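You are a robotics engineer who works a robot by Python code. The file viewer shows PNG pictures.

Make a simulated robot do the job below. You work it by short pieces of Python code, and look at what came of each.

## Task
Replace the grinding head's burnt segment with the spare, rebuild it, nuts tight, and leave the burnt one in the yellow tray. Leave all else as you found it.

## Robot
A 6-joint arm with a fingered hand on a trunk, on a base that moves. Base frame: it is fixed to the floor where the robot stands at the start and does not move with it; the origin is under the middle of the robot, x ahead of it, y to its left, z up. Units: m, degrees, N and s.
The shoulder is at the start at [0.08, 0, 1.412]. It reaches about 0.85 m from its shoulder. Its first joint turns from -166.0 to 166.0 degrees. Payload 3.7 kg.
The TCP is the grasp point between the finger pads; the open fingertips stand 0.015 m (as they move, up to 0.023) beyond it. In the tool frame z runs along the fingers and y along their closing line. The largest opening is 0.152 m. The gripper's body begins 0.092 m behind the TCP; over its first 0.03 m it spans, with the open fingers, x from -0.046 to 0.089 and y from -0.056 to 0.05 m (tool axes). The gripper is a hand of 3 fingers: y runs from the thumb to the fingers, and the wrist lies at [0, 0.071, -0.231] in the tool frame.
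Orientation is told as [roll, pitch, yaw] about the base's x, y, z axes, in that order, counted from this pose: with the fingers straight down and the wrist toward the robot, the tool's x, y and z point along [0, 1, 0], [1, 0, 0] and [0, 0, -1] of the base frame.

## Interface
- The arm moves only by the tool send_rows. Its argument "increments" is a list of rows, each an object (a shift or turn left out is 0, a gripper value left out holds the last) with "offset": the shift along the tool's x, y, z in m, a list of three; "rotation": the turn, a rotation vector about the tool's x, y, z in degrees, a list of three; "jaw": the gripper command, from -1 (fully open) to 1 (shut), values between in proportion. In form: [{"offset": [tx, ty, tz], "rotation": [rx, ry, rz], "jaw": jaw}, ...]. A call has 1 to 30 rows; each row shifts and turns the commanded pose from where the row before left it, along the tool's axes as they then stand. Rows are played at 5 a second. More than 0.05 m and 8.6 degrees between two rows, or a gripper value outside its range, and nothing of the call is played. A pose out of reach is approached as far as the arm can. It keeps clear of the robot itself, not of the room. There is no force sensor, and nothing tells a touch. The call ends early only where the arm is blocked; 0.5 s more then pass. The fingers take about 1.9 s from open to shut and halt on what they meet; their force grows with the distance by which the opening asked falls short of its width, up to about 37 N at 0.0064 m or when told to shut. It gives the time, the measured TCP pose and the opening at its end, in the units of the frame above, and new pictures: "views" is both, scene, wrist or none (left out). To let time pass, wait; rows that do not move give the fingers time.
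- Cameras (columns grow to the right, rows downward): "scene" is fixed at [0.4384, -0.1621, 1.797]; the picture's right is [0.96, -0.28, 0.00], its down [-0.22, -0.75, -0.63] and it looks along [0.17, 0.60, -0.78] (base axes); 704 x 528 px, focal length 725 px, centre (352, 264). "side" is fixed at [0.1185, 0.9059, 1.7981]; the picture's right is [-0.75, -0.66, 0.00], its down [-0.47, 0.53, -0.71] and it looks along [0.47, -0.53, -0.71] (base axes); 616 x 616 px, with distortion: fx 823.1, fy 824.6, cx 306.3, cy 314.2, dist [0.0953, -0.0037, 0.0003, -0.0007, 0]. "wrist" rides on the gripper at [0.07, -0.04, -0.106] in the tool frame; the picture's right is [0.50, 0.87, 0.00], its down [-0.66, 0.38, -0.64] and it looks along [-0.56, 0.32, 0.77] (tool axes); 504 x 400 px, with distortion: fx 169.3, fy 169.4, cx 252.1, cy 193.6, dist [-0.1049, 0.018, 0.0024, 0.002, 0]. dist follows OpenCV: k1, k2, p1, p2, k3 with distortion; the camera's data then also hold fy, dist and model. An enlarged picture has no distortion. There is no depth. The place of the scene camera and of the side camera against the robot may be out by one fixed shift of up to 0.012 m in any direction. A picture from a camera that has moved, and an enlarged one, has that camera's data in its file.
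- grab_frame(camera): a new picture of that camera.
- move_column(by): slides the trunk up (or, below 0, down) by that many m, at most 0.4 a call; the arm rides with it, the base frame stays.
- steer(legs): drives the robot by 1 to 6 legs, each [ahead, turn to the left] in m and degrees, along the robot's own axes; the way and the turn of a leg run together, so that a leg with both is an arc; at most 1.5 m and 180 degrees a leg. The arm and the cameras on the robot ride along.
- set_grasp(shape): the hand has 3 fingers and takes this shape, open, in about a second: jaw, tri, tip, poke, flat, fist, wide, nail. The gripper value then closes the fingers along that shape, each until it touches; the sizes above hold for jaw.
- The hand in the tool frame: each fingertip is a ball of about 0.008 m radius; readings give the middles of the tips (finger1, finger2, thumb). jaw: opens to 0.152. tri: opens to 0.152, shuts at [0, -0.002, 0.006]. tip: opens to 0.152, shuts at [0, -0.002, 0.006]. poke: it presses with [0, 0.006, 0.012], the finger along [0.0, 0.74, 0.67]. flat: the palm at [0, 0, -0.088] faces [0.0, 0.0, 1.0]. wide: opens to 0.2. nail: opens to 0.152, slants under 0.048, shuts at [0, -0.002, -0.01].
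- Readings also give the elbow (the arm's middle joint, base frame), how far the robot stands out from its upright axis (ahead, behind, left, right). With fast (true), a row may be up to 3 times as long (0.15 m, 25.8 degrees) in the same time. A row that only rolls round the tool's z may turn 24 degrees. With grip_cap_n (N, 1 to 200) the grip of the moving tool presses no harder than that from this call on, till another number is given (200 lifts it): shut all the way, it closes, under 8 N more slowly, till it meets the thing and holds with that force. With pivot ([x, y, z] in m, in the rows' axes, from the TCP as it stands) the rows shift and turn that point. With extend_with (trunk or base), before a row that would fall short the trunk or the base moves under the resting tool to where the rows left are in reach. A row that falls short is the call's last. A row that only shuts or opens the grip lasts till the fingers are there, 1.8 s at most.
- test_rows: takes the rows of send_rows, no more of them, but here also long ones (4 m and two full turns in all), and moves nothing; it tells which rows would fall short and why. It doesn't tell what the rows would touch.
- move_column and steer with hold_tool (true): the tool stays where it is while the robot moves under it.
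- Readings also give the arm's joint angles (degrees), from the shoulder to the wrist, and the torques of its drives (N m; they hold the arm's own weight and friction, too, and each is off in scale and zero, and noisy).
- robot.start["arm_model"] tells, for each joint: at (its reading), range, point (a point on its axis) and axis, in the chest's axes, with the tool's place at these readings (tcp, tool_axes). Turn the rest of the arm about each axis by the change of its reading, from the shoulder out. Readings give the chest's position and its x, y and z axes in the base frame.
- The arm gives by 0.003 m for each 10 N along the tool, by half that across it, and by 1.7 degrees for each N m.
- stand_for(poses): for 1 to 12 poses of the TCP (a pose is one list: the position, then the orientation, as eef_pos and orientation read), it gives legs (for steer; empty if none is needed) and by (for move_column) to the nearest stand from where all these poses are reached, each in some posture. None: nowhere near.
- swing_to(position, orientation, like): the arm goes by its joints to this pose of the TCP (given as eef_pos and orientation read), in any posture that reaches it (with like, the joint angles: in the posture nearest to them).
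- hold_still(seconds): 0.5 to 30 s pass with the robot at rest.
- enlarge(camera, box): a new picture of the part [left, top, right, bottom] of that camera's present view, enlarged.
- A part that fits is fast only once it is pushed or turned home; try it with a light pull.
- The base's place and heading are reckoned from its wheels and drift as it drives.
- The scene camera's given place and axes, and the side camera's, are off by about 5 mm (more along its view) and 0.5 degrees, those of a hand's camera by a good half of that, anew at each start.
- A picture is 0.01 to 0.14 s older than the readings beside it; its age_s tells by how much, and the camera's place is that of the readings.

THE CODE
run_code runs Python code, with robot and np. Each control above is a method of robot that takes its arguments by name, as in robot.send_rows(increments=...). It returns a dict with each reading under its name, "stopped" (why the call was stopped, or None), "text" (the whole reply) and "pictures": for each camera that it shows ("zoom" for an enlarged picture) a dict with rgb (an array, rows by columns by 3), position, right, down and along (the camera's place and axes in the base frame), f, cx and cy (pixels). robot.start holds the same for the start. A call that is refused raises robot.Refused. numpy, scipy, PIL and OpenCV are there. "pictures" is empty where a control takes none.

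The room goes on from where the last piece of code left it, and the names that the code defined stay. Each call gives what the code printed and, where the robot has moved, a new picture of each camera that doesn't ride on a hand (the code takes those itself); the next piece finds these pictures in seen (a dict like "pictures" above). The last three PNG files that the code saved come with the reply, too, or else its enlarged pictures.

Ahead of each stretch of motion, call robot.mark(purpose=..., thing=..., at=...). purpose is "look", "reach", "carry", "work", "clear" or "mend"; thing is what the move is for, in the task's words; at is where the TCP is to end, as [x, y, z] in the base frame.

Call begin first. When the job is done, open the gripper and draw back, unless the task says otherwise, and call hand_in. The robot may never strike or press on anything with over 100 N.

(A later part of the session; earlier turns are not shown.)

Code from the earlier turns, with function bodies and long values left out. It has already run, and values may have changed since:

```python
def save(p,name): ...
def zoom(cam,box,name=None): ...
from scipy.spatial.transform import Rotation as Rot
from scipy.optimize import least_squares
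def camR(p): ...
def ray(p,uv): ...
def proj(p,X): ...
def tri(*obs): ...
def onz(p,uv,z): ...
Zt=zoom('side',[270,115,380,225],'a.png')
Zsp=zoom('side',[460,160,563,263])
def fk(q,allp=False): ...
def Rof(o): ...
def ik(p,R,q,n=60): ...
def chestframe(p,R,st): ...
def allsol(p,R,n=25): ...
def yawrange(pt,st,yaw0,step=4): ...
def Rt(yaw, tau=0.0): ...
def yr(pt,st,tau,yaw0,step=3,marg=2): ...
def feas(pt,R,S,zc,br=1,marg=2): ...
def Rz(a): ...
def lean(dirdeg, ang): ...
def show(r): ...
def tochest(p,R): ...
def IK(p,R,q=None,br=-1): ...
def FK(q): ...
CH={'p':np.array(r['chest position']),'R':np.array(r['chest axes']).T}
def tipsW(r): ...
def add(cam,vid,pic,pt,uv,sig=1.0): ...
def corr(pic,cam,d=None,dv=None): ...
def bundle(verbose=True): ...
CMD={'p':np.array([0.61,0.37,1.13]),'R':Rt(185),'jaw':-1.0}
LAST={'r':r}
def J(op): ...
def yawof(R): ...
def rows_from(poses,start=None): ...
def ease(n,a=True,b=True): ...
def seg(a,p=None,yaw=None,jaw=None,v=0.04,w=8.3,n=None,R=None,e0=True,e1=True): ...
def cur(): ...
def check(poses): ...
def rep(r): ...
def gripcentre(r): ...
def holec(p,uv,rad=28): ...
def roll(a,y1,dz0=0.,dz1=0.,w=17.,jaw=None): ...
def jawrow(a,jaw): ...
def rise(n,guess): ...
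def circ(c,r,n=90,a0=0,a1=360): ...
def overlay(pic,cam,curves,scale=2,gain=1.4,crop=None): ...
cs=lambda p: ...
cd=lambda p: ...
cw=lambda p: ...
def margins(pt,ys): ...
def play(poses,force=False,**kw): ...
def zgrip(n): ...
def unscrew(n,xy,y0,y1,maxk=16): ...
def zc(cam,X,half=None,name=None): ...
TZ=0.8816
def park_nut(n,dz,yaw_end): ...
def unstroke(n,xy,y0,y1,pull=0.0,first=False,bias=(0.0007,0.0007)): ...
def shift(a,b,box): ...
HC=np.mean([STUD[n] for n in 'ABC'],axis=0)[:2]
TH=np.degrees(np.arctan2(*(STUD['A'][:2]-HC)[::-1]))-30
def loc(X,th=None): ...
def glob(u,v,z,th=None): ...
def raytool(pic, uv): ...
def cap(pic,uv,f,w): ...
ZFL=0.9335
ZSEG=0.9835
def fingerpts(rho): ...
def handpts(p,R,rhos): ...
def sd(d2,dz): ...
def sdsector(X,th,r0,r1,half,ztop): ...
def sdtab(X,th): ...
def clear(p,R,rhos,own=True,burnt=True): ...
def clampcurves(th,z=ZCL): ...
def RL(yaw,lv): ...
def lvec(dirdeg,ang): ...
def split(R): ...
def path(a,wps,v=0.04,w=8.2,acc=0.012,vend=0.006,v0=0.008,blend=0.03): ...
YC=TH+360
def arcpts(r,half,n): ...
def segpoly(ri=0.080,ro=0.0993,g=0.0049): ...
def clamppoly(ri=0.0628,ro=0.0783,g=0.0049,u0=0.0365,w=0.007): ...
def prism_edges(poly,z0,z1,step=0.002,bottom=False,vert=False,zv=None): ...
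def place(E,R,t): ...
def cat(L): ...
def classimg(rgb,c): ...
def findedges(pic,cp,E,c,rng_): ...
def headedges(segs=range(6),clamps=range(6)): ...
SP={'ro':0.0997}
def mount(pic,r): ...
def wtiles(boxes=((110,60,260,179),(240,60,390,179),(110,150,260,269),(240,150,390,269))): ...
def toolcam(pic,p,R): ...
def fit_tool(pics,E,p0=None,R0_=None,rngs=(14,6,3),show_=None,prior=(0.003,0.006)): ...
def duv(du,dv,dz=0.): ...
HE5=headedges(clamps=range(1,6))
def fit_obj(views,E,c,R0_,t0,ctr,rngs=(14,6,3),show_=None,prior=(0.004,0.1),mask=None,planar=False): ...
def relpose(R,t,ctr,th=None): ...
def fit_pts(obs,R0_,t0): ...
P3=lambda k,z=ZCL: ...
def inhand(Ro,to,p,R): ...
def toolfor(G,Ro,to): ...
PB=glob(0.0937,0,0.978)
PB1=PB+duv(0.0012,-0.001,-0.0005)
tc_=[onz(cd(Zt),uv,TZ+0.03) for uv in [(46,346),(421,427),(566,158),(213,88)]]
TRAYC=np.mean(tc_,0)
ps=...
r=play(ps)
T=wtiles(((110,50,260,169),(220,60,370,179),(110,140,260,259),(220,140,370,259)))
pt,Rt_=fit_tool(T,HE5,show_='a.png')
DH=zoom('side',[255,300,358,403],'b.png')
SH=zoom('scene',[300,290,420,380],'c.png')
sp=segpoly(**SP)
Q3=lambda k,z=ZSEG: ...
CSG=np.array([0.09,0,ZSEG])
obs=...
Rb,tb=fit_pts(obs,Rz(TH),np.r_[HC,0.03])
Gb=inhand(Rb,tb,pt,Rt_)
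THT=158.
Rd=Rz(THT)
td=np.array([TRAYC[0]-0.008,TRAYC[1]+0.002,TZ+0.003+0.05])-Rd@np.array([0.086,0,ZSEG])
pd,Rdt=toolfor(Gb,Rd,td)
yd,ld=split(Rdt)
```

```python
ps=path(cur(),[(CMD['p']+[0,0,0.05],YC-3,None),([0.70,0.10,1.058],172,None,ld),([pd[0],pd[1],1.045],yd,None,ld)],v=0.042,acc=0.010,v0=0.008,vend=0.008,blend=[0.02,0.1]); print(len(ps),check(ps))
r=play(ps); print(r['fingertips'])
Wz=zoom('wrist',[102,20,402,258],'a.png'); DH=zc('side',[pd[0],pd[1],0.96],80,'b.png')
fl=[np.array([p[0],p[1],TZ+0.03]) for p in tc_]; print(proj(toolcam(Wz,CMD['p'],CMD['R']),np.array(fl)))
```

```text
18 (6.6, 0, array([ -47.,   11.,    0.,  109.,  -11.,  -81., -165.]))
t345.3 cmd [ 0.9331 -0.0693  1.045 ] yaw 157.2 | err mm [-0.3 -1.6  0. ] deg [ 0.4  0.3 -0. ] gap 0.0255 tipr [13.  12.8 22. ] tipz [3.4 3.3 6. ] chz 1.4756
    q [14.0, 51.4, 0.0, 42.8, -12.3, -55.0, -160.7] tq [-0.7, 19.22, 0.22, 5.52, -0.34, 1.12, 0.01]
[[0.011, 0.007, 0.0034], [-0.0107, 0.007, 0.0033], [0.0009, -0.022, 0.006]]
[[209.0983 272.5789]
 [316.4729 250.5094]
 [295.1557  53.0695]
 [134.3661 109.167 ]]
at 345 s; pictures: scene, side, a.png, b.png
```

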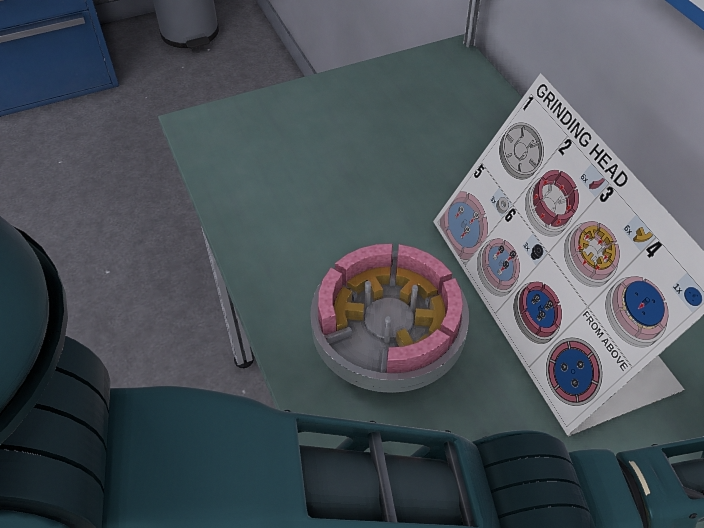

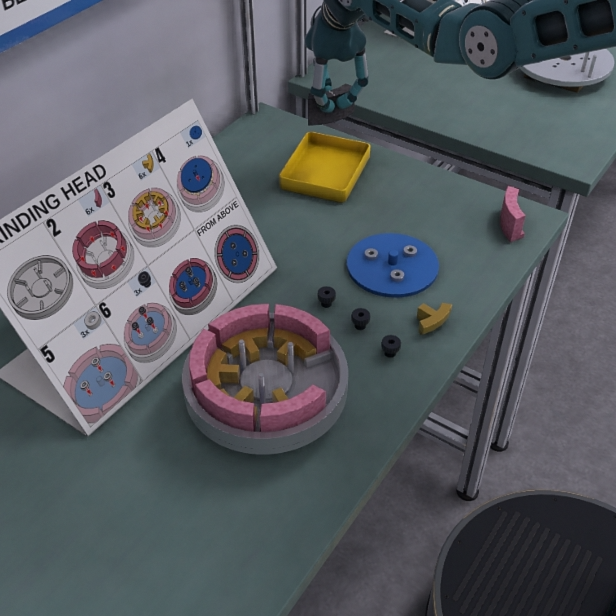

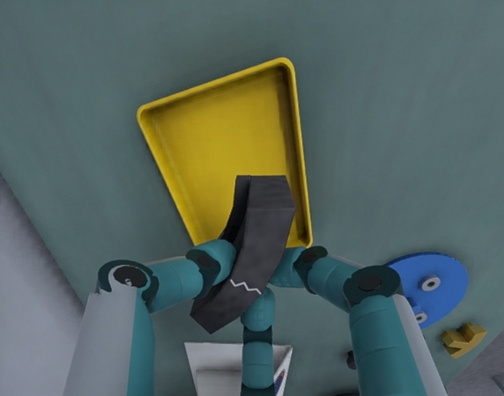

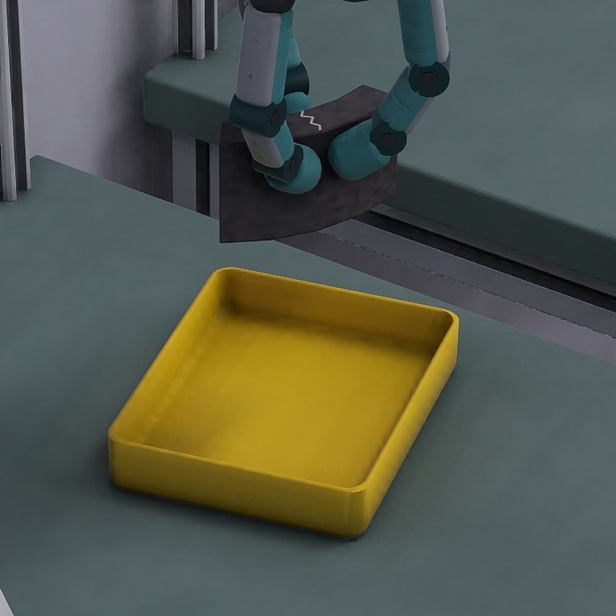

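```python
DSP=zc('side',[0.607,-0.175,0.91]); DCL=zc('side',[0.575,0.115,0.9]); DPL2=zc('side',[0.698,0.05,0.9]); DNU=zc('side',[0.655,0.2,0.9]); SNU=zoom('scene',[365,405,505,510])
EMD=zoom('side',[255,310,358,413],'c.png'); EMS=zoom('scene',[305,290,425,380])
def column(by):
    r=robot.move_column(by=by); LAST['r']=r; CMD['p']=CMD['p']+[0,0,by]; CH['p']=np.array(r['chest position']); CH['R']=np.array(r['chest axes']).T; rep(r); return r
r=column(-0.107)
Wz=zoom('wrist',[152,60,352,219],'a.png'); DH=zc('side',[pd[0],pd[1],0.91],60,'b.png')
```

```text
t347.2 cmd [ 0.9331 -0.0693  0.938 ] yaw 157.2 | err mm [1.7 0.1 0.8] deg [ 0.3 -0.2  0.1] gap 0.0265 tipr [13.  12.8 22. ] tipz [3.4 3.3 4.6] chz 1.37
    q [13.9, 51.3, 0.0, 43.0, -12.4, -54.8, -160.6] tq [0.08, 20.46, 0.39, 4.79, -0.24, 1.02, 0.04]
at 347 s; pictures: scene, side, c.png, a.png, b.png
```

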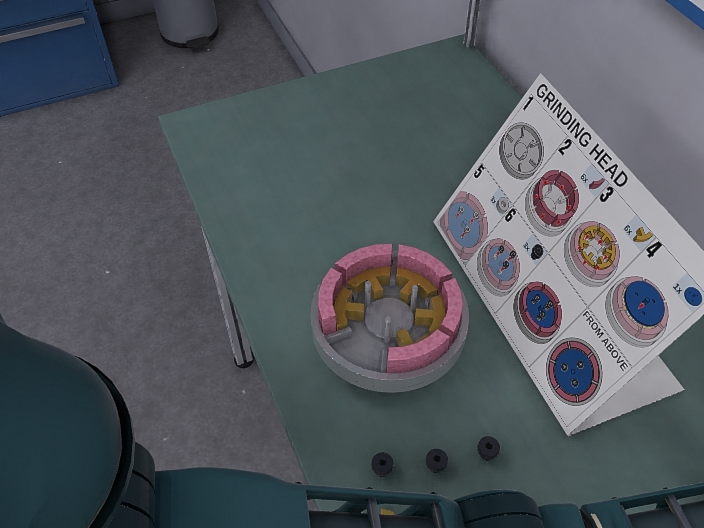

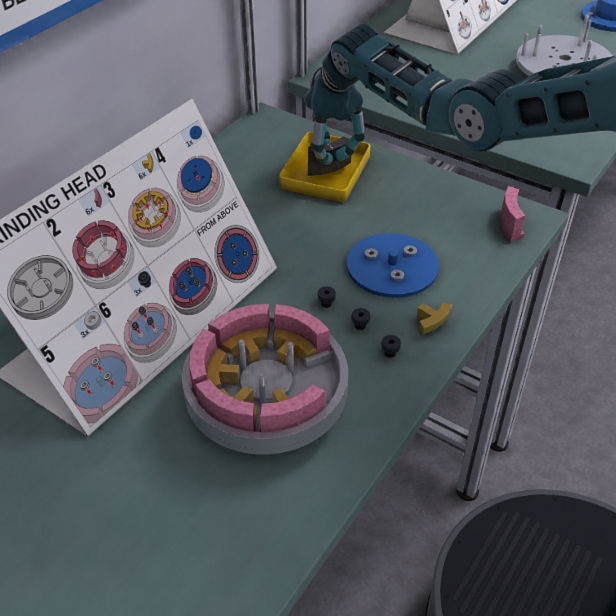

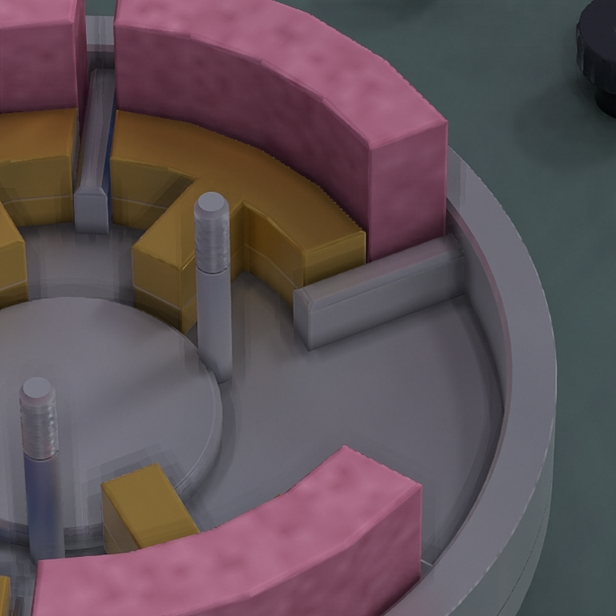

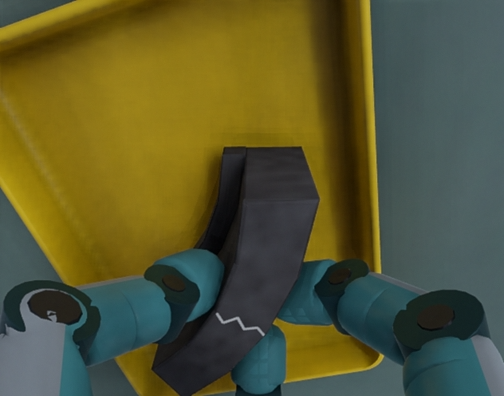

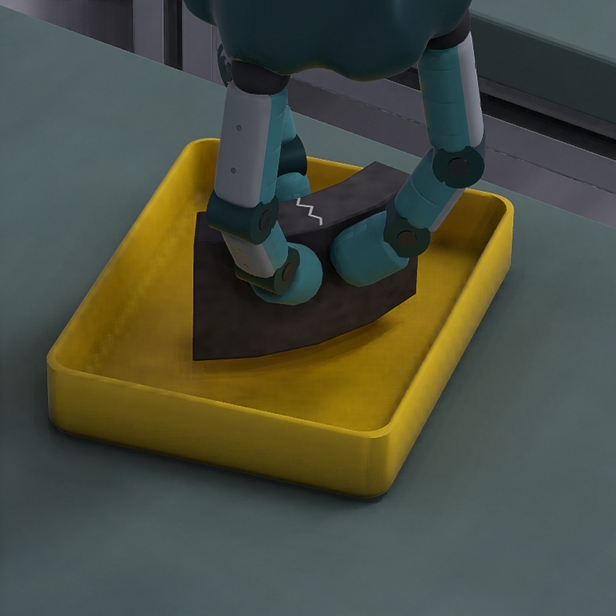

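```python
r=play(seg(cur(),CMD['p']-[0,0,0.0115],v=0.004))
D2=zc('side',[pd[0],pd[1],0.91],60,'b.png')
print('segment',shift(DH,D2,(185,325,300,375)),'hand',shift(DH,D2,(215,90,290,200)),np.diff(proj(cd(DH),[[pd[0],pd[1],0.90],[pd[0],pd[1],0.899]]),axis=0),np.diff(proj(cd(DH),[[pd[0],pd[1],1.0],[pd[0],pd[1],0.999]]),axis=0))
```

```text
t348.5 cmd [ 0.9331 -0.0693  0.9265] yaw 157.2 | err mm [1.8 0.2 1.9] deg [ 0.3 -0.2  0.1] gap 0.0267 tipr [13.  12.8 22. ] tipz [3.4 3.3 4.6] chz 1.37
    q [13.9, 52.0, 0.0, 38.9, -12.9, -51.6, -159.7] tq [-0.25, 19.63, 0.0, 4.84, -0.3, 1.09, 0.08]
segment [-2.22 23.54  0.94] hand [-2.28 26.85  0.89] [[-0.0484  2.2952]] [[-0.0532  2.5232]]
at 348 s; pictures: scene, side, b.png
```

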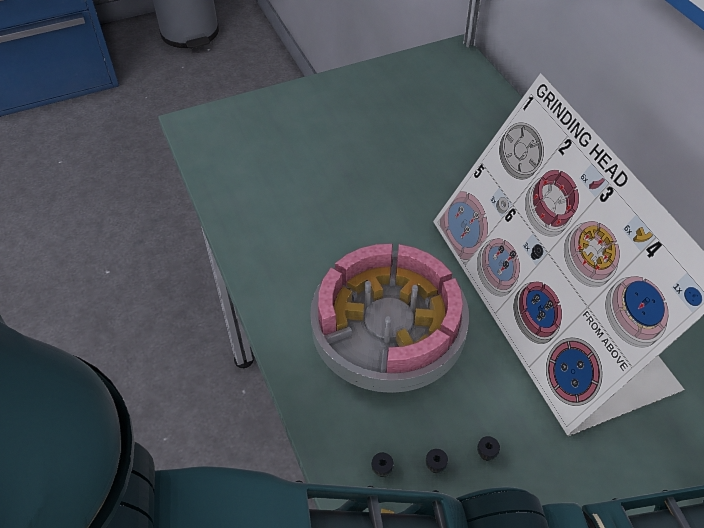

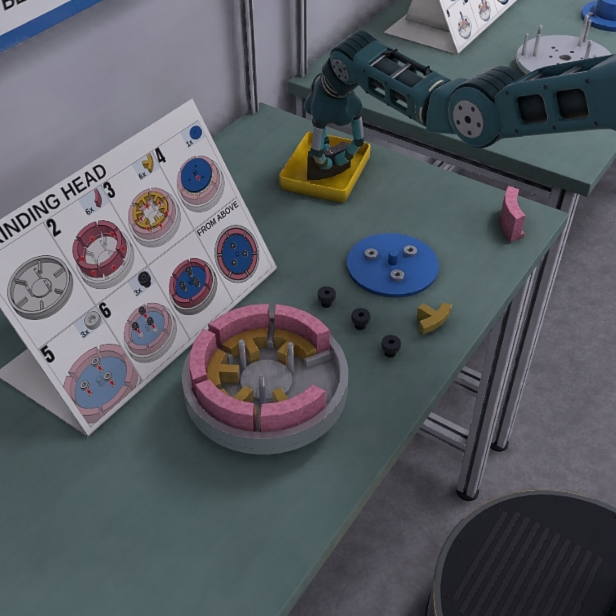

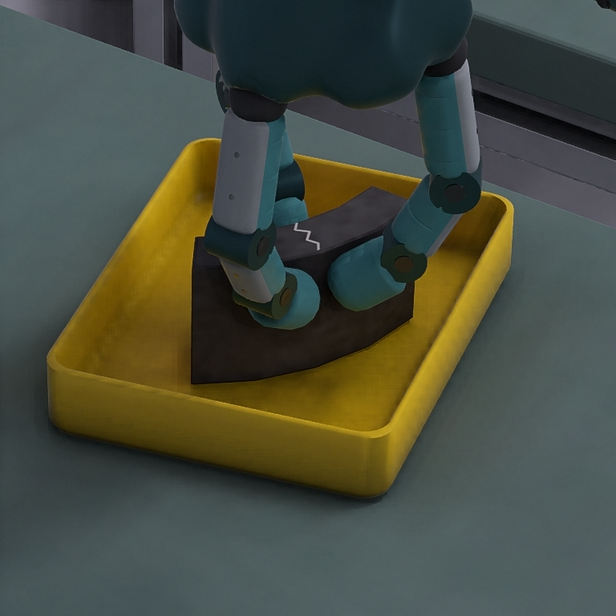

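```python
ps=[(CMD['p']-[0,0,0.0015],CMD['R'],CMD['jaw'])]*2; r=play(ps)
D3=zc('side',[pd[0],pd[1],0.91],60); print('segment',shift(D2,D3,(185,345,300,395)))
robot.mark(purpose='clear',thing='burnt segment in the tray',at=(CMD['p']+[0,0,0.107]).tolist())
r=play(jawrow(cur(),J(0.046))); print(r['fingertips'])
D4=zc('side',[pd[0],pd[1],0.91],60,'a.png'); print('segment',shift(D3,D4,(185,345,300,395)))
r=column(0.107); zc('side',[pd[0],pd[1],0.91],60,'b.png')
ESG=prism_edges(sp,ZFL,ZSEG,0.002,vert=True,zv=0.944)
obs=[(cd(Zsp),Q3(4),(334,350)),(cd(Zsp),Q3(5),(390,332)),(cd(Zsp),Q3(0),(288,155)),(cd(Zsp),Q3(9),(352,177)),(cd(Zsp),Q3(4,ZFL),(305,490))]
R1=Rz(39.8); t1=np.array([0.605,-0.172,TZ+0.05])-R1@CSG
Rs,ts=fit_obj([(Zsp,cd(Zsp))],ESG,'p',R1,t1,CSG,rngs=(25,10,4),planar=True,prior=(0.01,0.1),show_='c.png'); print(Rs@CSG+ts,Rot.from_matrix(Rs).as_euler('xyz',degrees=True))
```

```text
t349.4 cmd [ 0.9331 -0.0693  0.925 ] yaw 157.2 | err mm [1.3 0.3 3.2] deg [ 0.2 -0.3  0.1] gap 0.0267 tipr [13.  12.8 22. ] tipz [3.4 3.3 4.6] chz 1.37
    q [13.9, 51.8, 0.0, 39.3, -13.0, -51.6, -159.7] tq [-0.18, 16.46, 0.41, 4.22, -0.13, 0.17, 0.0]
segment [0.53 0.18 0.99]
t350.8 cmd [ 0.9331 -0.0693  0.925 ] yaw 157.2 | err mm [-0.5 -0.7  0.8] deg [ 0.3 -0.2  0.1] gap 0.0461 tipr [29.9 31.2 31.4] tipz [6.1 6.1 5.7] chz 1.37
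    q [13.9, 51.6, 0.0, 39.3, -13.0, -51.5, -159.6] tq [-0.07, 18.91, 0.68, 4.07, -0.18, 0.71, 0.06]
[[0.0258, 0.0152, 0.0061], [-0.0273, 0.0151, 0.0061], [-0.0008, -0.0314, 0.0057]]
segment [0.08 1.5  0.84]
t352.6 cmd [ 0.9331 -0.0693  1.032 ] yaw 157.2 | err mm [ 1.8 -1.4 -0.3] deg [ 0.2 -0.3  0.1] gap 0.0462 tipr [30.6 31.5 31.4] tipz [6.1 6.4 5.7] chz 1.4762
    q [13.9, 51.8, 0.0, 39.1, -13.0, -51.4, -159.6] tq [-0.12, 17.61, 0.61, 4.91, -0.06, 0.61, 0.02]
obj fit: n [20] med|res| 0.66 dp mm [5.41 6.26 0.  ] drot [-0.    0.   -4.43] sd [0.26 0.23 0.03] [0.02 0.02 0.28]
[ 0.6104 -0.1657  0.9316] [-0.0006  0.0004 35.3722]
at 353 s; pictures: scene, side, a.png, b.png, c.png
```

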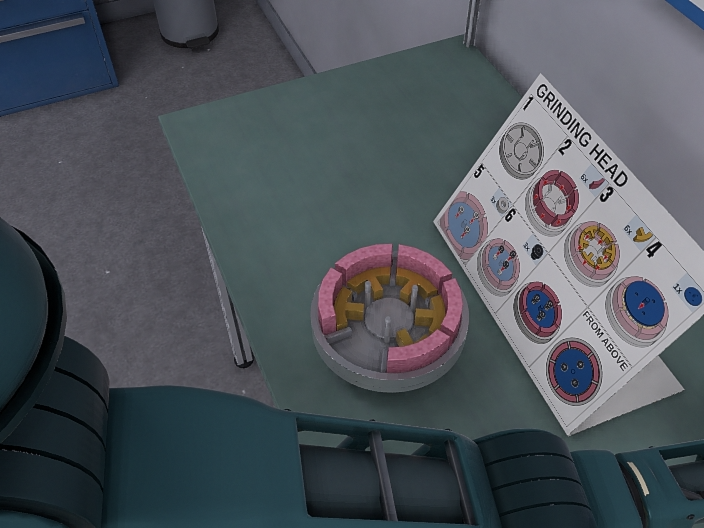

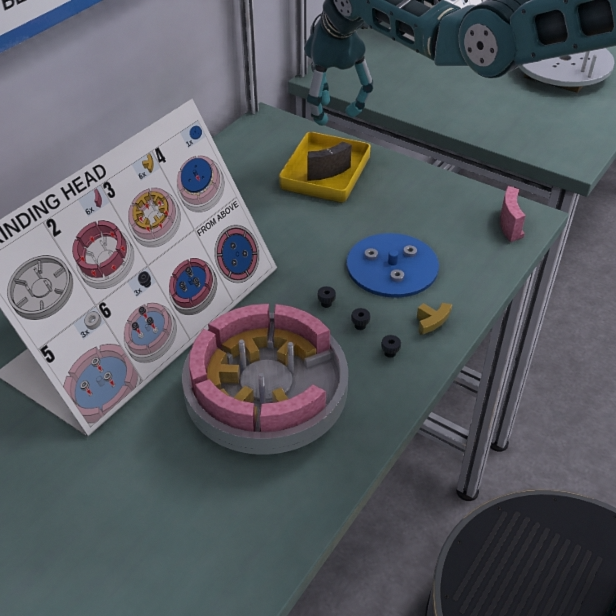

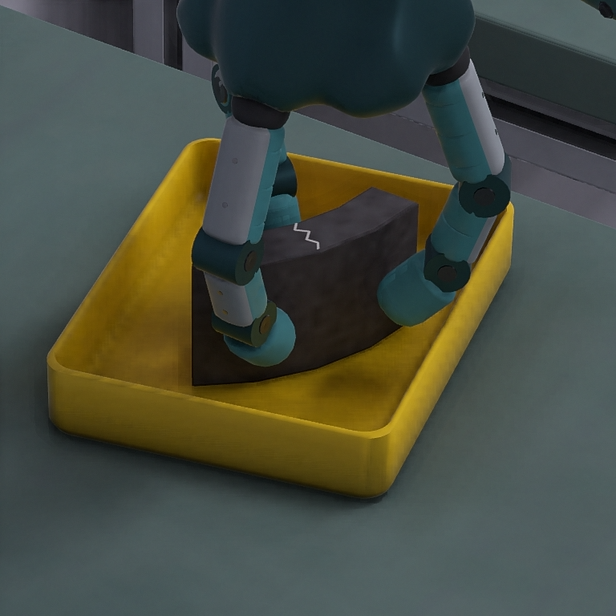

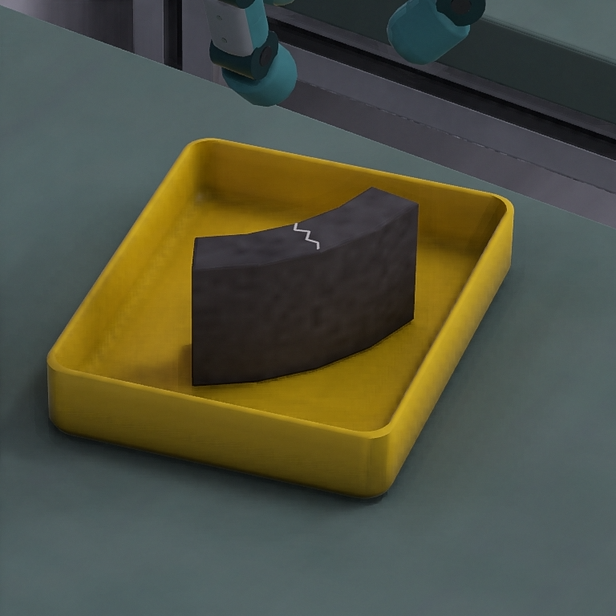

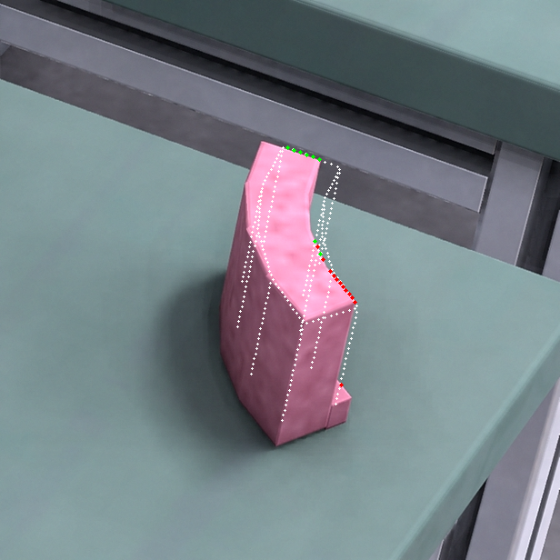

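```python
def fit_planar(obs,th0,c0,ctr,ztop):
    def pose(x): R=Rz(x[2]); return R,np.array([x[0],x[1],ztop])-R@ctr
    def f(x):
        R,t=pose(x); return np.concatenate([proj(cp,[R@np.array(X)+t])[0]-uv for cp,X,uv in obs])
    s=least_squares(f,[c0[0],c0[1],th0],x_scale=[1e-3,1e-3,1]); print(s.x,'res',np.round(s.fun,1)); return pose(s.x)
Rs,ts=fit_planar(obs,40,[0.61,-0.166],CSG,TZ+0.05)
Rs,ts=fit_obj([(Zsp,cd(Zsp))],ESG,'p',Rs,ts,CSG,rngs=(5,3),planar=True,prior=(0.01,0.1),show_='c.png'); THS=Rot.from_matrix(Rs).as_euler('xyz',degrees=True)[2]; print(Rs@CSG+ts,THS)
PS=Rs@np.array([0.0935,0,0.9775])+ts; print(PS)
for ln in (0,5,10):
  for z in (0,0.015,0.03,0.06):
    print(ln,z,[(dy,)+check([(PS+[0,0,z],RL(THS+dy,lvec(145,ln)),0)])[::2] for dy in (0,8,16)])
```

```text
[ 0.614  -0.1653 39.7831] res [ 0.4  1.6  0.8 -1.6 -0.1  0.3  0.2 -0.4 -1.4  0. ]
obj fit: n [91] med|res| 0.38 dp mm [0.14 0.07 0.  ] drot [-0.   -0.    0.03] sd [0.13 0.21 0.03] [0.02 0.02 0.11]
[ 0.6141 -0.1652  0.9316] 39.815174598570806
[ 0.6168 -0.163   0.9256]
0 0 [(0, 0.7, array([  29.,   14.,    0.,   84.,  -38., -114.,  -73.])), (8, 4.8, array([  28.,   13.,    0.,   86.,  -40., -110.,  -79.])), (16, 9.1, array([  28.,   11.,    0.,   88.,  -41., -106.,  -86.]))]
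0 0.015 [(0, -99.0, array([  29.,   14.,    0.,   87.,  -39., -115.,  -75.])), (8, 2.3, array([  28.,   13.,    0.,   89.,  -41., -113.,  -82.])), (16, 6.7, array([  28.,   11.,    0.,   92.,  -41., -108.,  -88.]))]
0 0.03 [(0, -99.0, array([  29.,   15.,    0.,   90.,  -40., -115.,  -77.])), (8, 0.0, array([  28.,   13.,    0.,   92.,  -41., -115.,  -84.])), (16, 4.3, array([  28.,   11.,    0.,   94.,  -42., -111.,  -90.]))]
0 0.06 [(0, -99.0, array([  28.,   16.,    0.,   96.,  -43., -115.,  -82.])), (8, -99.0, array([  28.,   14.,    0.,   98.,  -44., -115.,  -89.])), (16, -99.0, array([  28.,   12.,    0.,  100.,  -44., -115.,  -95.]))]
5 0 [(0, 3.0, array([  28.,   11.,    0.,   89.,  -39., -112.,  -70.])), (8, 7.2, array([  27.,    9.,    0.,   91.,  -40., -108.,  -76.])), (16, 11.7, array([  27.,    8.,    0.,   93.,  -41., -103.,  -83.]))]
5 0.015 [(0, 0.5, array([  28.,   11.,    0.,   92.,  -39., -115.,  -72.])), (8, 4.8, array([  27.,    9.,    0.,   94.,  -41., -110.,  -79.])), (16, 9.3, array([  27.,    8.,    0.,   96.,  -42., -106.,  -85.]))]
5 0.03 [(0, -99.0, array([  28.,   11.,    0.,   95.,  -40., -115.,  -75.])), (8, 2.4, array([  27.,   10.,    0.,   97.,  -42., -113.,  -81.])), (16, 6.9, array([  27.,    8.,    0.,   99.,  -42., -108.,  -87.]))]
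5 0.06 [(0, -99.0, array([  28.,   12.,    0.,  100.,  -43., -115.,  -79.])), (8, -99.0, array([  27.,   11.,    0.,  102.,  -44., -115.,  -86.])), (16, 2.3, array([  27.,    9.,    0.,  104.,  -44., -113.,  -92.]))]
10 0 [(0, 5.7, array([  27.,    7.,    0.,   93.,  -39., -109.,  -67.])), (8, 10.0, array([  26.,    6.,    0.,   95.,  -41., -105.,  -73.])), (16, 14.6, array([  26.,    4.,    0.,   96.,  -42., -100.,  -79.]))]
10 0.015 [(0, 3.2, array([  27.,    8.,    0.,   96.,  -40., -112.,  -69.])), (8, 7.6, array([  26.,    6.,    0.,   98.,  -41., -107.,  -75.])), (16, 12.2, array([  26.,    5.,    0.,   99.,  -42., -103.,  -81.]))]
10 0.03 [(0, 0.8, array([  27.,    8.,    0.,   99.,  -40., -114.,  -71.])), (8, 5.2, array([  26.,    7.,    0.,  101.,  -42., -110.,  -77.])), (16, 9.9, array([  26.,    5.,    0.,  102.,  -43., -105.,  -84.]))]
10 0.06 [(0, -99.0, array([  27.,    9.,    0.,  104.,  -43., -115.,  -76.])), (8, 0.5, array([  26.,    8.,    0.,  106.,  -44., -114.,  -82.])), (16, 5.3, array([  26.,    6.,    0.,  107.,  -44., -110.,  -88.]))]
at 353 s; pictures: c.png
```

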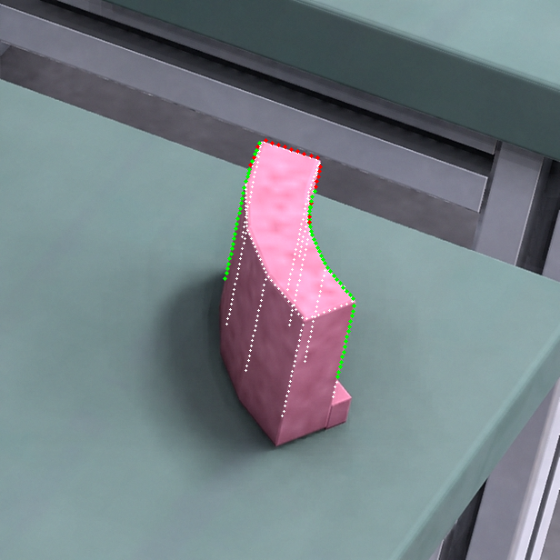

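```python
robot.mark(purpose='reach',thing='spare segment',at=PS.tolist())
ps=path(cur(),[([0.76,-0.14,1.015],102,None),(PS+[0.01,0,0.06],THS+22,J(0.05),lvec(145,8)),(PS+[0,0,0.028],THS+9,None,lvec(145,5))],blend=[0.08,0.02]); print(len(ps),check(ps))
print(robot.test_rows(increments=rows_from(ps))['text'])
r=play(ps)
T=[zoom('wrist',[177,80,327,199],'a.png'),zoom('wrist',[177,150,327,269])]; DH=zc('side',[0.614,-0.165,0.93],name='b.png')
pt,Rt_=fit_tool(T,{'p':place(ESG,Rs,ts)},show_='c.png',prior=(0.003,0.003))
print([np.round((Rs.T@(x-ts))*1000,1) for x in pt+np.array(r['fingertips'])@Rt_.T])
```

```text
17 (3.2, 16, array([  27.,   10.,    0.,   97.,  -42., -112.,  -81.]))
every row is in reach
fingertips at the last pose, as now bent (base frame): [[0.608, -0.135, 0.946], [0.649, -0.17, 0.951], [0.598, -0.187, 0.948]]
t356.5 cmd [ 0.6168 -0.163   0.9536] yaw 48.8 | err mm [ 1.6 -0.3  0.4] deg [-0.2 -0.  -0. ] gap 0.0493 tipr [32.2 33.6 33. ] tipz [6.3 6.3 6.5] chz 1.4762
    q [27.3, 9.8, 0.0, 96.1, -41.8, -111.7, -81.3] tq [-0.03, 8.54, 0.22, 3.89, -0.51, 0.12, -0.11]
tool fit: n 114 med|res| 0.1 dp mm [-0.62 -0.11  1.51] drot [-0.13 -0.07  0.13] sd [0.15 0.13 0.19]
[array([105.1,  29.5, 998.4]), array([ 114.3,  -26.2, 1003.5]), array([  60.5,   -5.5, 1000.3])]
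at 356 s; pictures: scene, side, a.png, b.png, c.png
```

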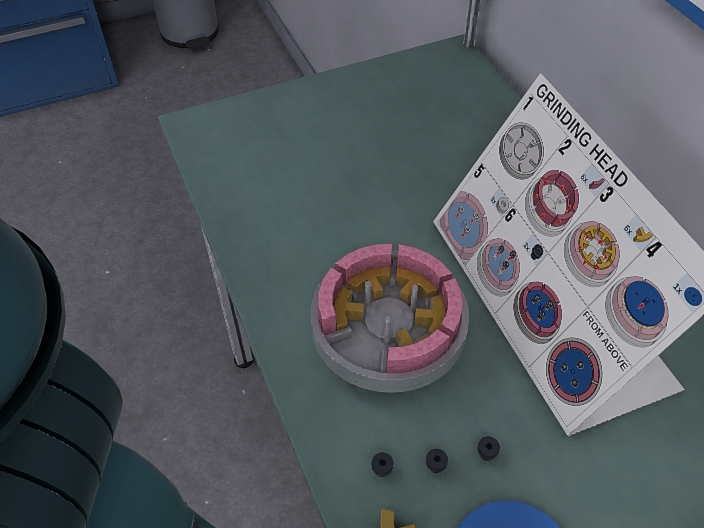

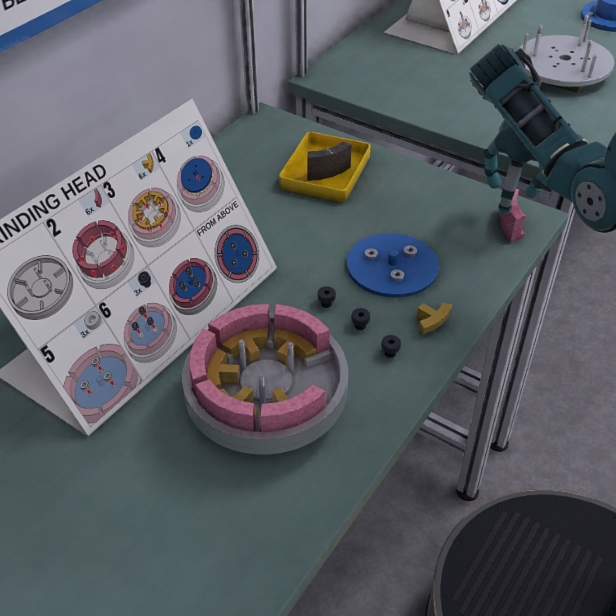

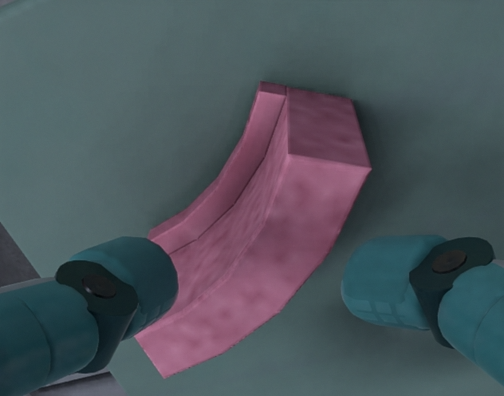

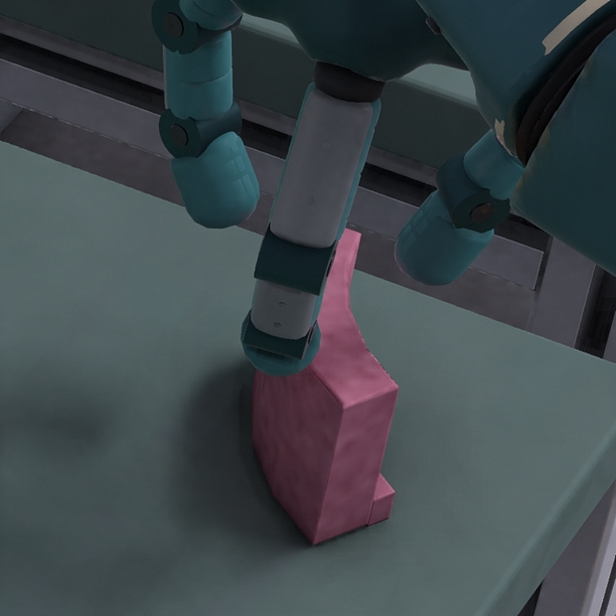

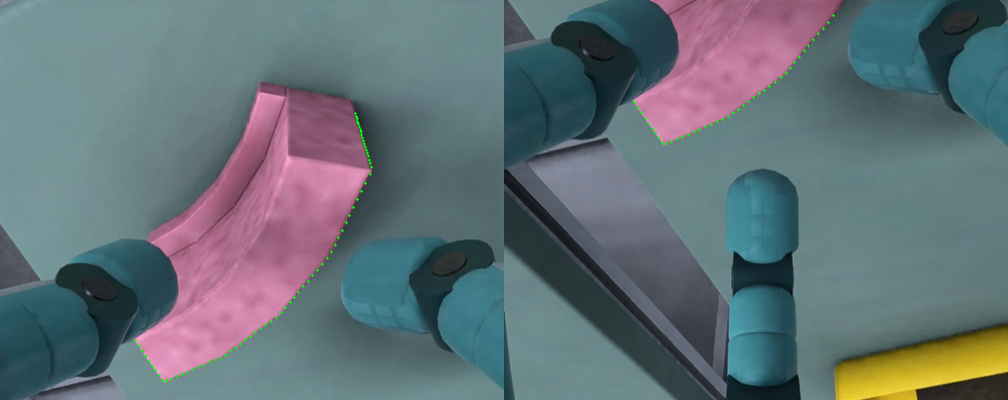

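```python
PS1=PS+np.array([0.0006,0.0003,-0.0015])
ps=path(cur(),[(PS1,THS+2.5,J(0.044),(0,0))],v=0.011,acc=0.005,v0=0.005,vend=0.003); ps.append(ps[-1]); ps+=jawrow(ps[-1],1.0); print(check(ps))
r=play(ps,grip_cap_n=30); print(r['fingertips'])
T=[zoom('wrist',[177,80,327,199],'a.png'),zoom('wrist',[177,150,327,269],'c.png')]; DH=zc('side',[0.614,-0.165,0.93],name='b.png')
```

```text
(2.2, 4, array([  28.,   14.,    0.,   84.,  -39., -113.,  -74.]))
t359.5 cmd [ 0.6174 -0.1627  0.9241] yaw 42.3 | err mm [ 1.4 -0.8  0.6] deg [-0.1  0.   0.2] gap 0.0239 tipr [10.6 11.4 24.1] tipz [0.8 2.2 6.5] chz 1.4762
    q [28.6, 14.0, 0.0, 84.1, -38.8, -112.6, -74.7] tq [0.22, 9.3, 0.58, 3.66, -0.58, -0.42, -0.05]
[[0.0094, 0.0048, 0.0008], [-0.0101, 0.0053, 0.0022], [0.0004, -0.0241, 0.0065]]
at 359 s; pictures: scene, side, a.png, c.png, b.png
```

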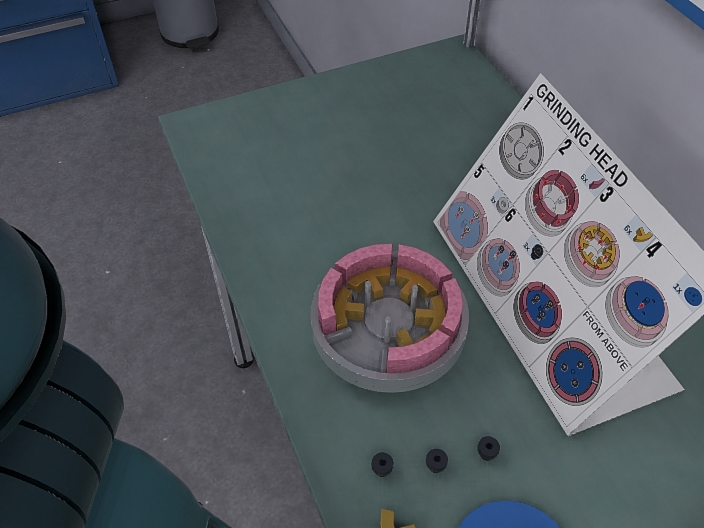

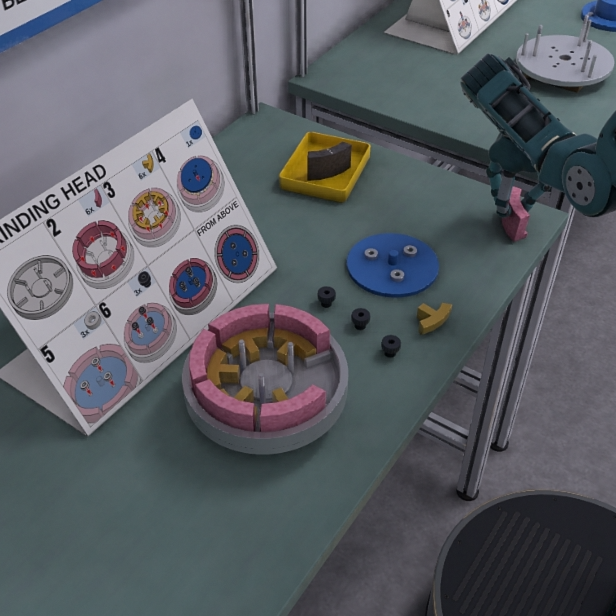

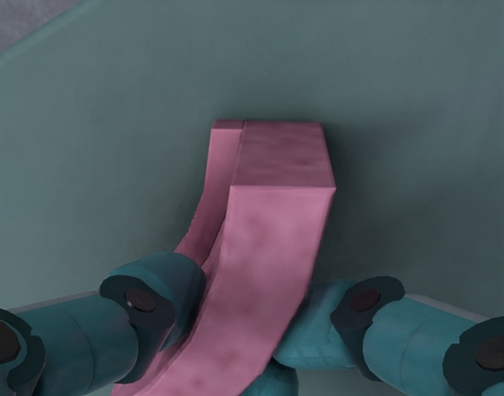

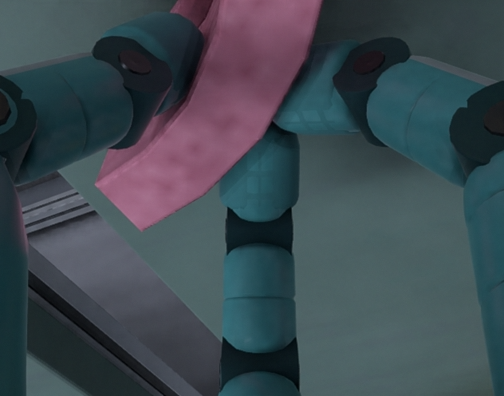

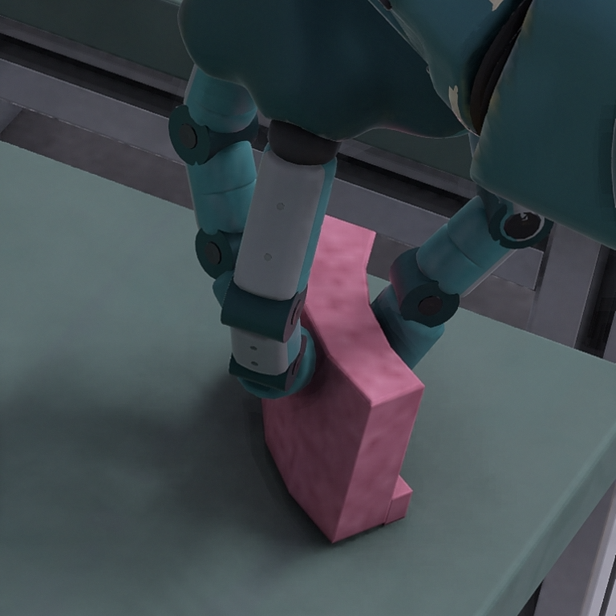

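```python
PI=glob(0.099,0,0.9775)
robot.mark(purpose='carry',thing='spare segment to its pocket in the head',at=PI.tolist())
y0=THS+2.5
ps=path(cur(),[(PS1+[0,0,0.008],y0+2.5,None),(PS1+[0.01,0.01,0.04],y0+32,None),([0.665,0.03,1.02],135,None),([0.60,0.26,1.05],198,None),(PI+[0,0,0.072],YC,None),(PI+[0,0,0.060],YC,None)],v=0.04,acc=0.01,v0=0.006,blend=[0.003,0.02,0.08,0.05,0.01]); print(len(ps),check(ps))
r=play(ps); print(r['fingertips'])
def look_seg(Rg,tg,ctr=None,show='a.png',rngs=(14,6,3)):
    T=wtiles(((110,50,260,169),(220,60,370,179),(110,140,260,259),(200,130,350,249)))
    pt,Rt_=fit_tool(T,{'y':HE5['y']})
    c=Rg@np.array([0.088,0,0.96])+tg
    D=zc('side',c); S=zc('scene',c)
    return T,pt,Rt_,D,S
T,pt,Rt_,DH,SH=look_seg(Rz(TH),np.r_[HC,0.06]); save(DH,'a.png'); save(SH,'b.png'); save(T[3],'c.png')
```

```text
26 (2.2, 0, array([  28.,   14.,    0.,   85.,  -39., -113.,  -76.]))
t365.2 cmd [0.5732 0.3395 1.0375] yaw 217.5 | err mm [ 0.6 -1.4 -0.1] deg [ 0.   0.1 -0.1] gap 0.0255 tipr [10.6 11.4 23. ] tipz [2.1 2.2 5.8] chz 1.4762
    q [-46.3, 11.5, 0.0, 113.1, -10.0, -85.8, -166.9] tq [-0.25, 9.59, 0.63, 4.4, -0.12, 0.97, -0.01]
[[0.0092, 0.0052, 0.0021], [-0.0101, 0.0053, 0.0022], [-0.0004, -0.023, 0.0058]]
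tool fit: n 214 med|res| 0.23 dp mm [ 0.81 -0.37  1.43] drot [ 0.04  0.21 -0.03] sd [0.22 0.16 0.31]
at 365 s; pictures: scene, side, a.png, b.png, c.png
```

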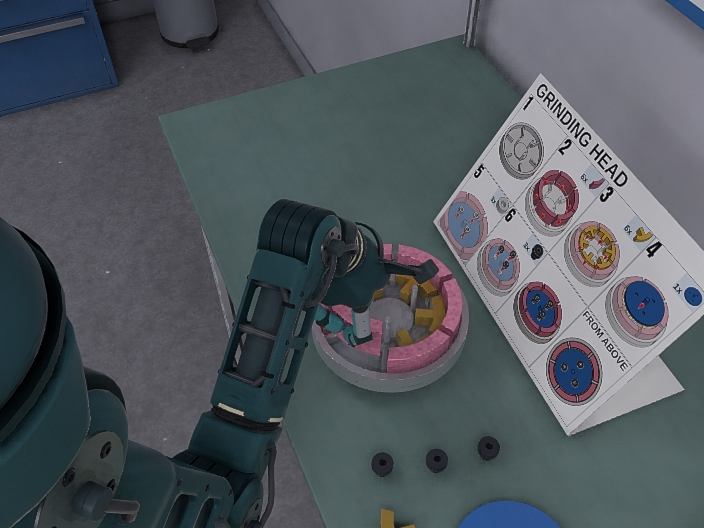

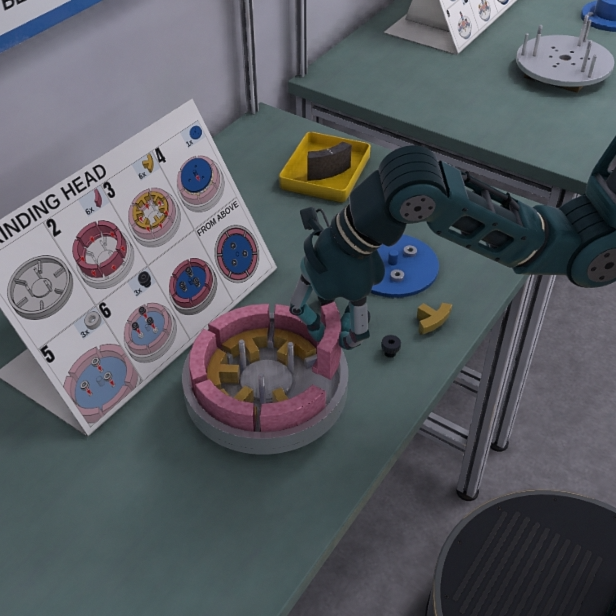

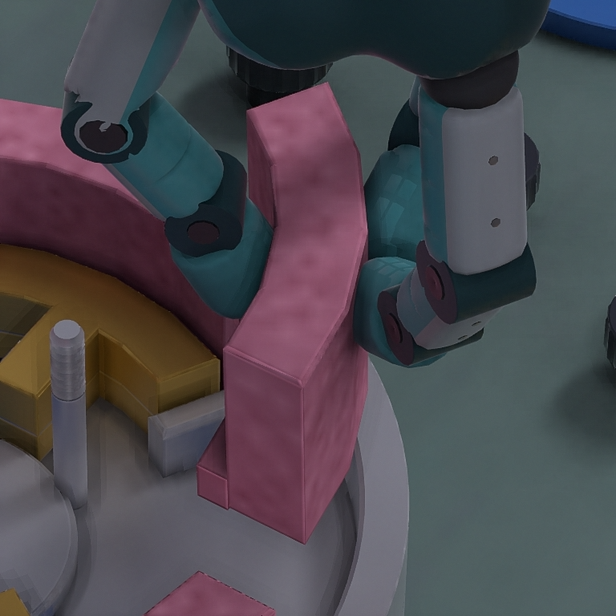

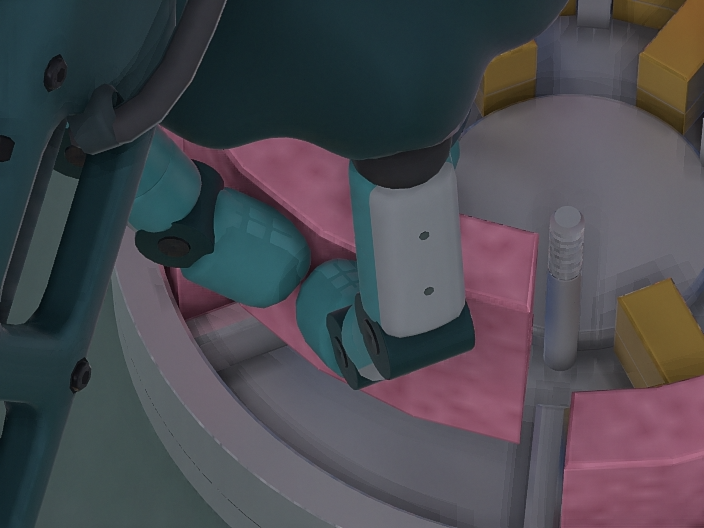

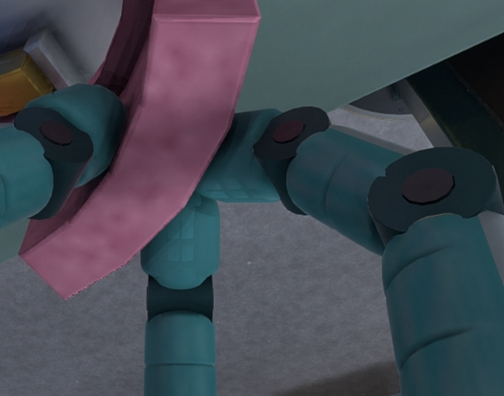

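```python
E_=prism_edges(sp,ZFL,ZSEG,0.002,bottom=True,vert=True); rr_=np.hypot(E_[0][:,0],E_[0][:,1]); keep=(E_[0][:,2]>0.944)|(rr_>0.082); ESG2=[e[keep] for e in E_]
obs=[(cd(DH),Q3(5),(246,105)),(cd(DH),Q3(4),(329,82)),(cd(DH),Q3(9),(224,348)),(cd(DH),Q3(0),(303,386)),(cd(DH),Q3(0,ZFL),(305,544)),(cd(DH),Q3(9,ZFL),(228,508)),(cs(SH),Q3(5),(538,233)),(cs(SH),Q3(4),(532,312)),(cs(SH),Q3(4,ZFL),(520,443))]
Rb,tb=fit_pts(obs,Rz(TH),np.r_[HC,0.06]); print(relpose(Rb,tb,CSG))
Rb,tb=fit_obj([(SH,cs(SH)),(DH,cd(DH))],ESG2,'p',Rb,tb,CSG,rngs=(4,3),show_='a.png'); print(relpose(Rb,tb,CSG),'bottom',loc(Rb@np.array([0.09,0,ZFL])+tb))
# pocket: rim inner radius and rib faces
save(overlay(EMD,'side',[circ([*HC,0.9545],0.1015,200),circ([*HC,0.9545],0.112,200),circ([*HC,ZFL],0.1015,200),np.array([glob(u,-0.0035,ZFL,TH+30) for u in np.linspace(0.058,0.102,20)]),np.array([glob(u,-0.0035,0.9455,TH+30) for u in np.linspace(0.058,0.102,20)])]),'b.png')
```

```text
res [ 0.7  4.1 -1.9 -1.3  0.4 -0.1  0.4  0.1 -0.6 -0.6  0.  -2.8  0.8  0.5 -2.1 -0.7  0.3  0.7]
('ctr(u,v,z)', array([  90. ,    0.7, 1045. ]), 'rot about u,v,z', array([ 0.01, -1.23, -0.39]))
obj fit: n [38, 105] med|res| 0.36 dp mm [-0.27  0.58  0.31] drot [-0.37  0.52 -0.39] sd [0.09 0.11 0.12] [0.23 0.17 0.1 ]
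('ctr(u,v,z)', array([  89.9,    0.1, 1045.3]), 'rot about u,v,z', array([-0.01, -1.87, -0.79])) bottom [ 91.5   0.1 995.4]
at 365 s; pictures: a.png, b.png
```

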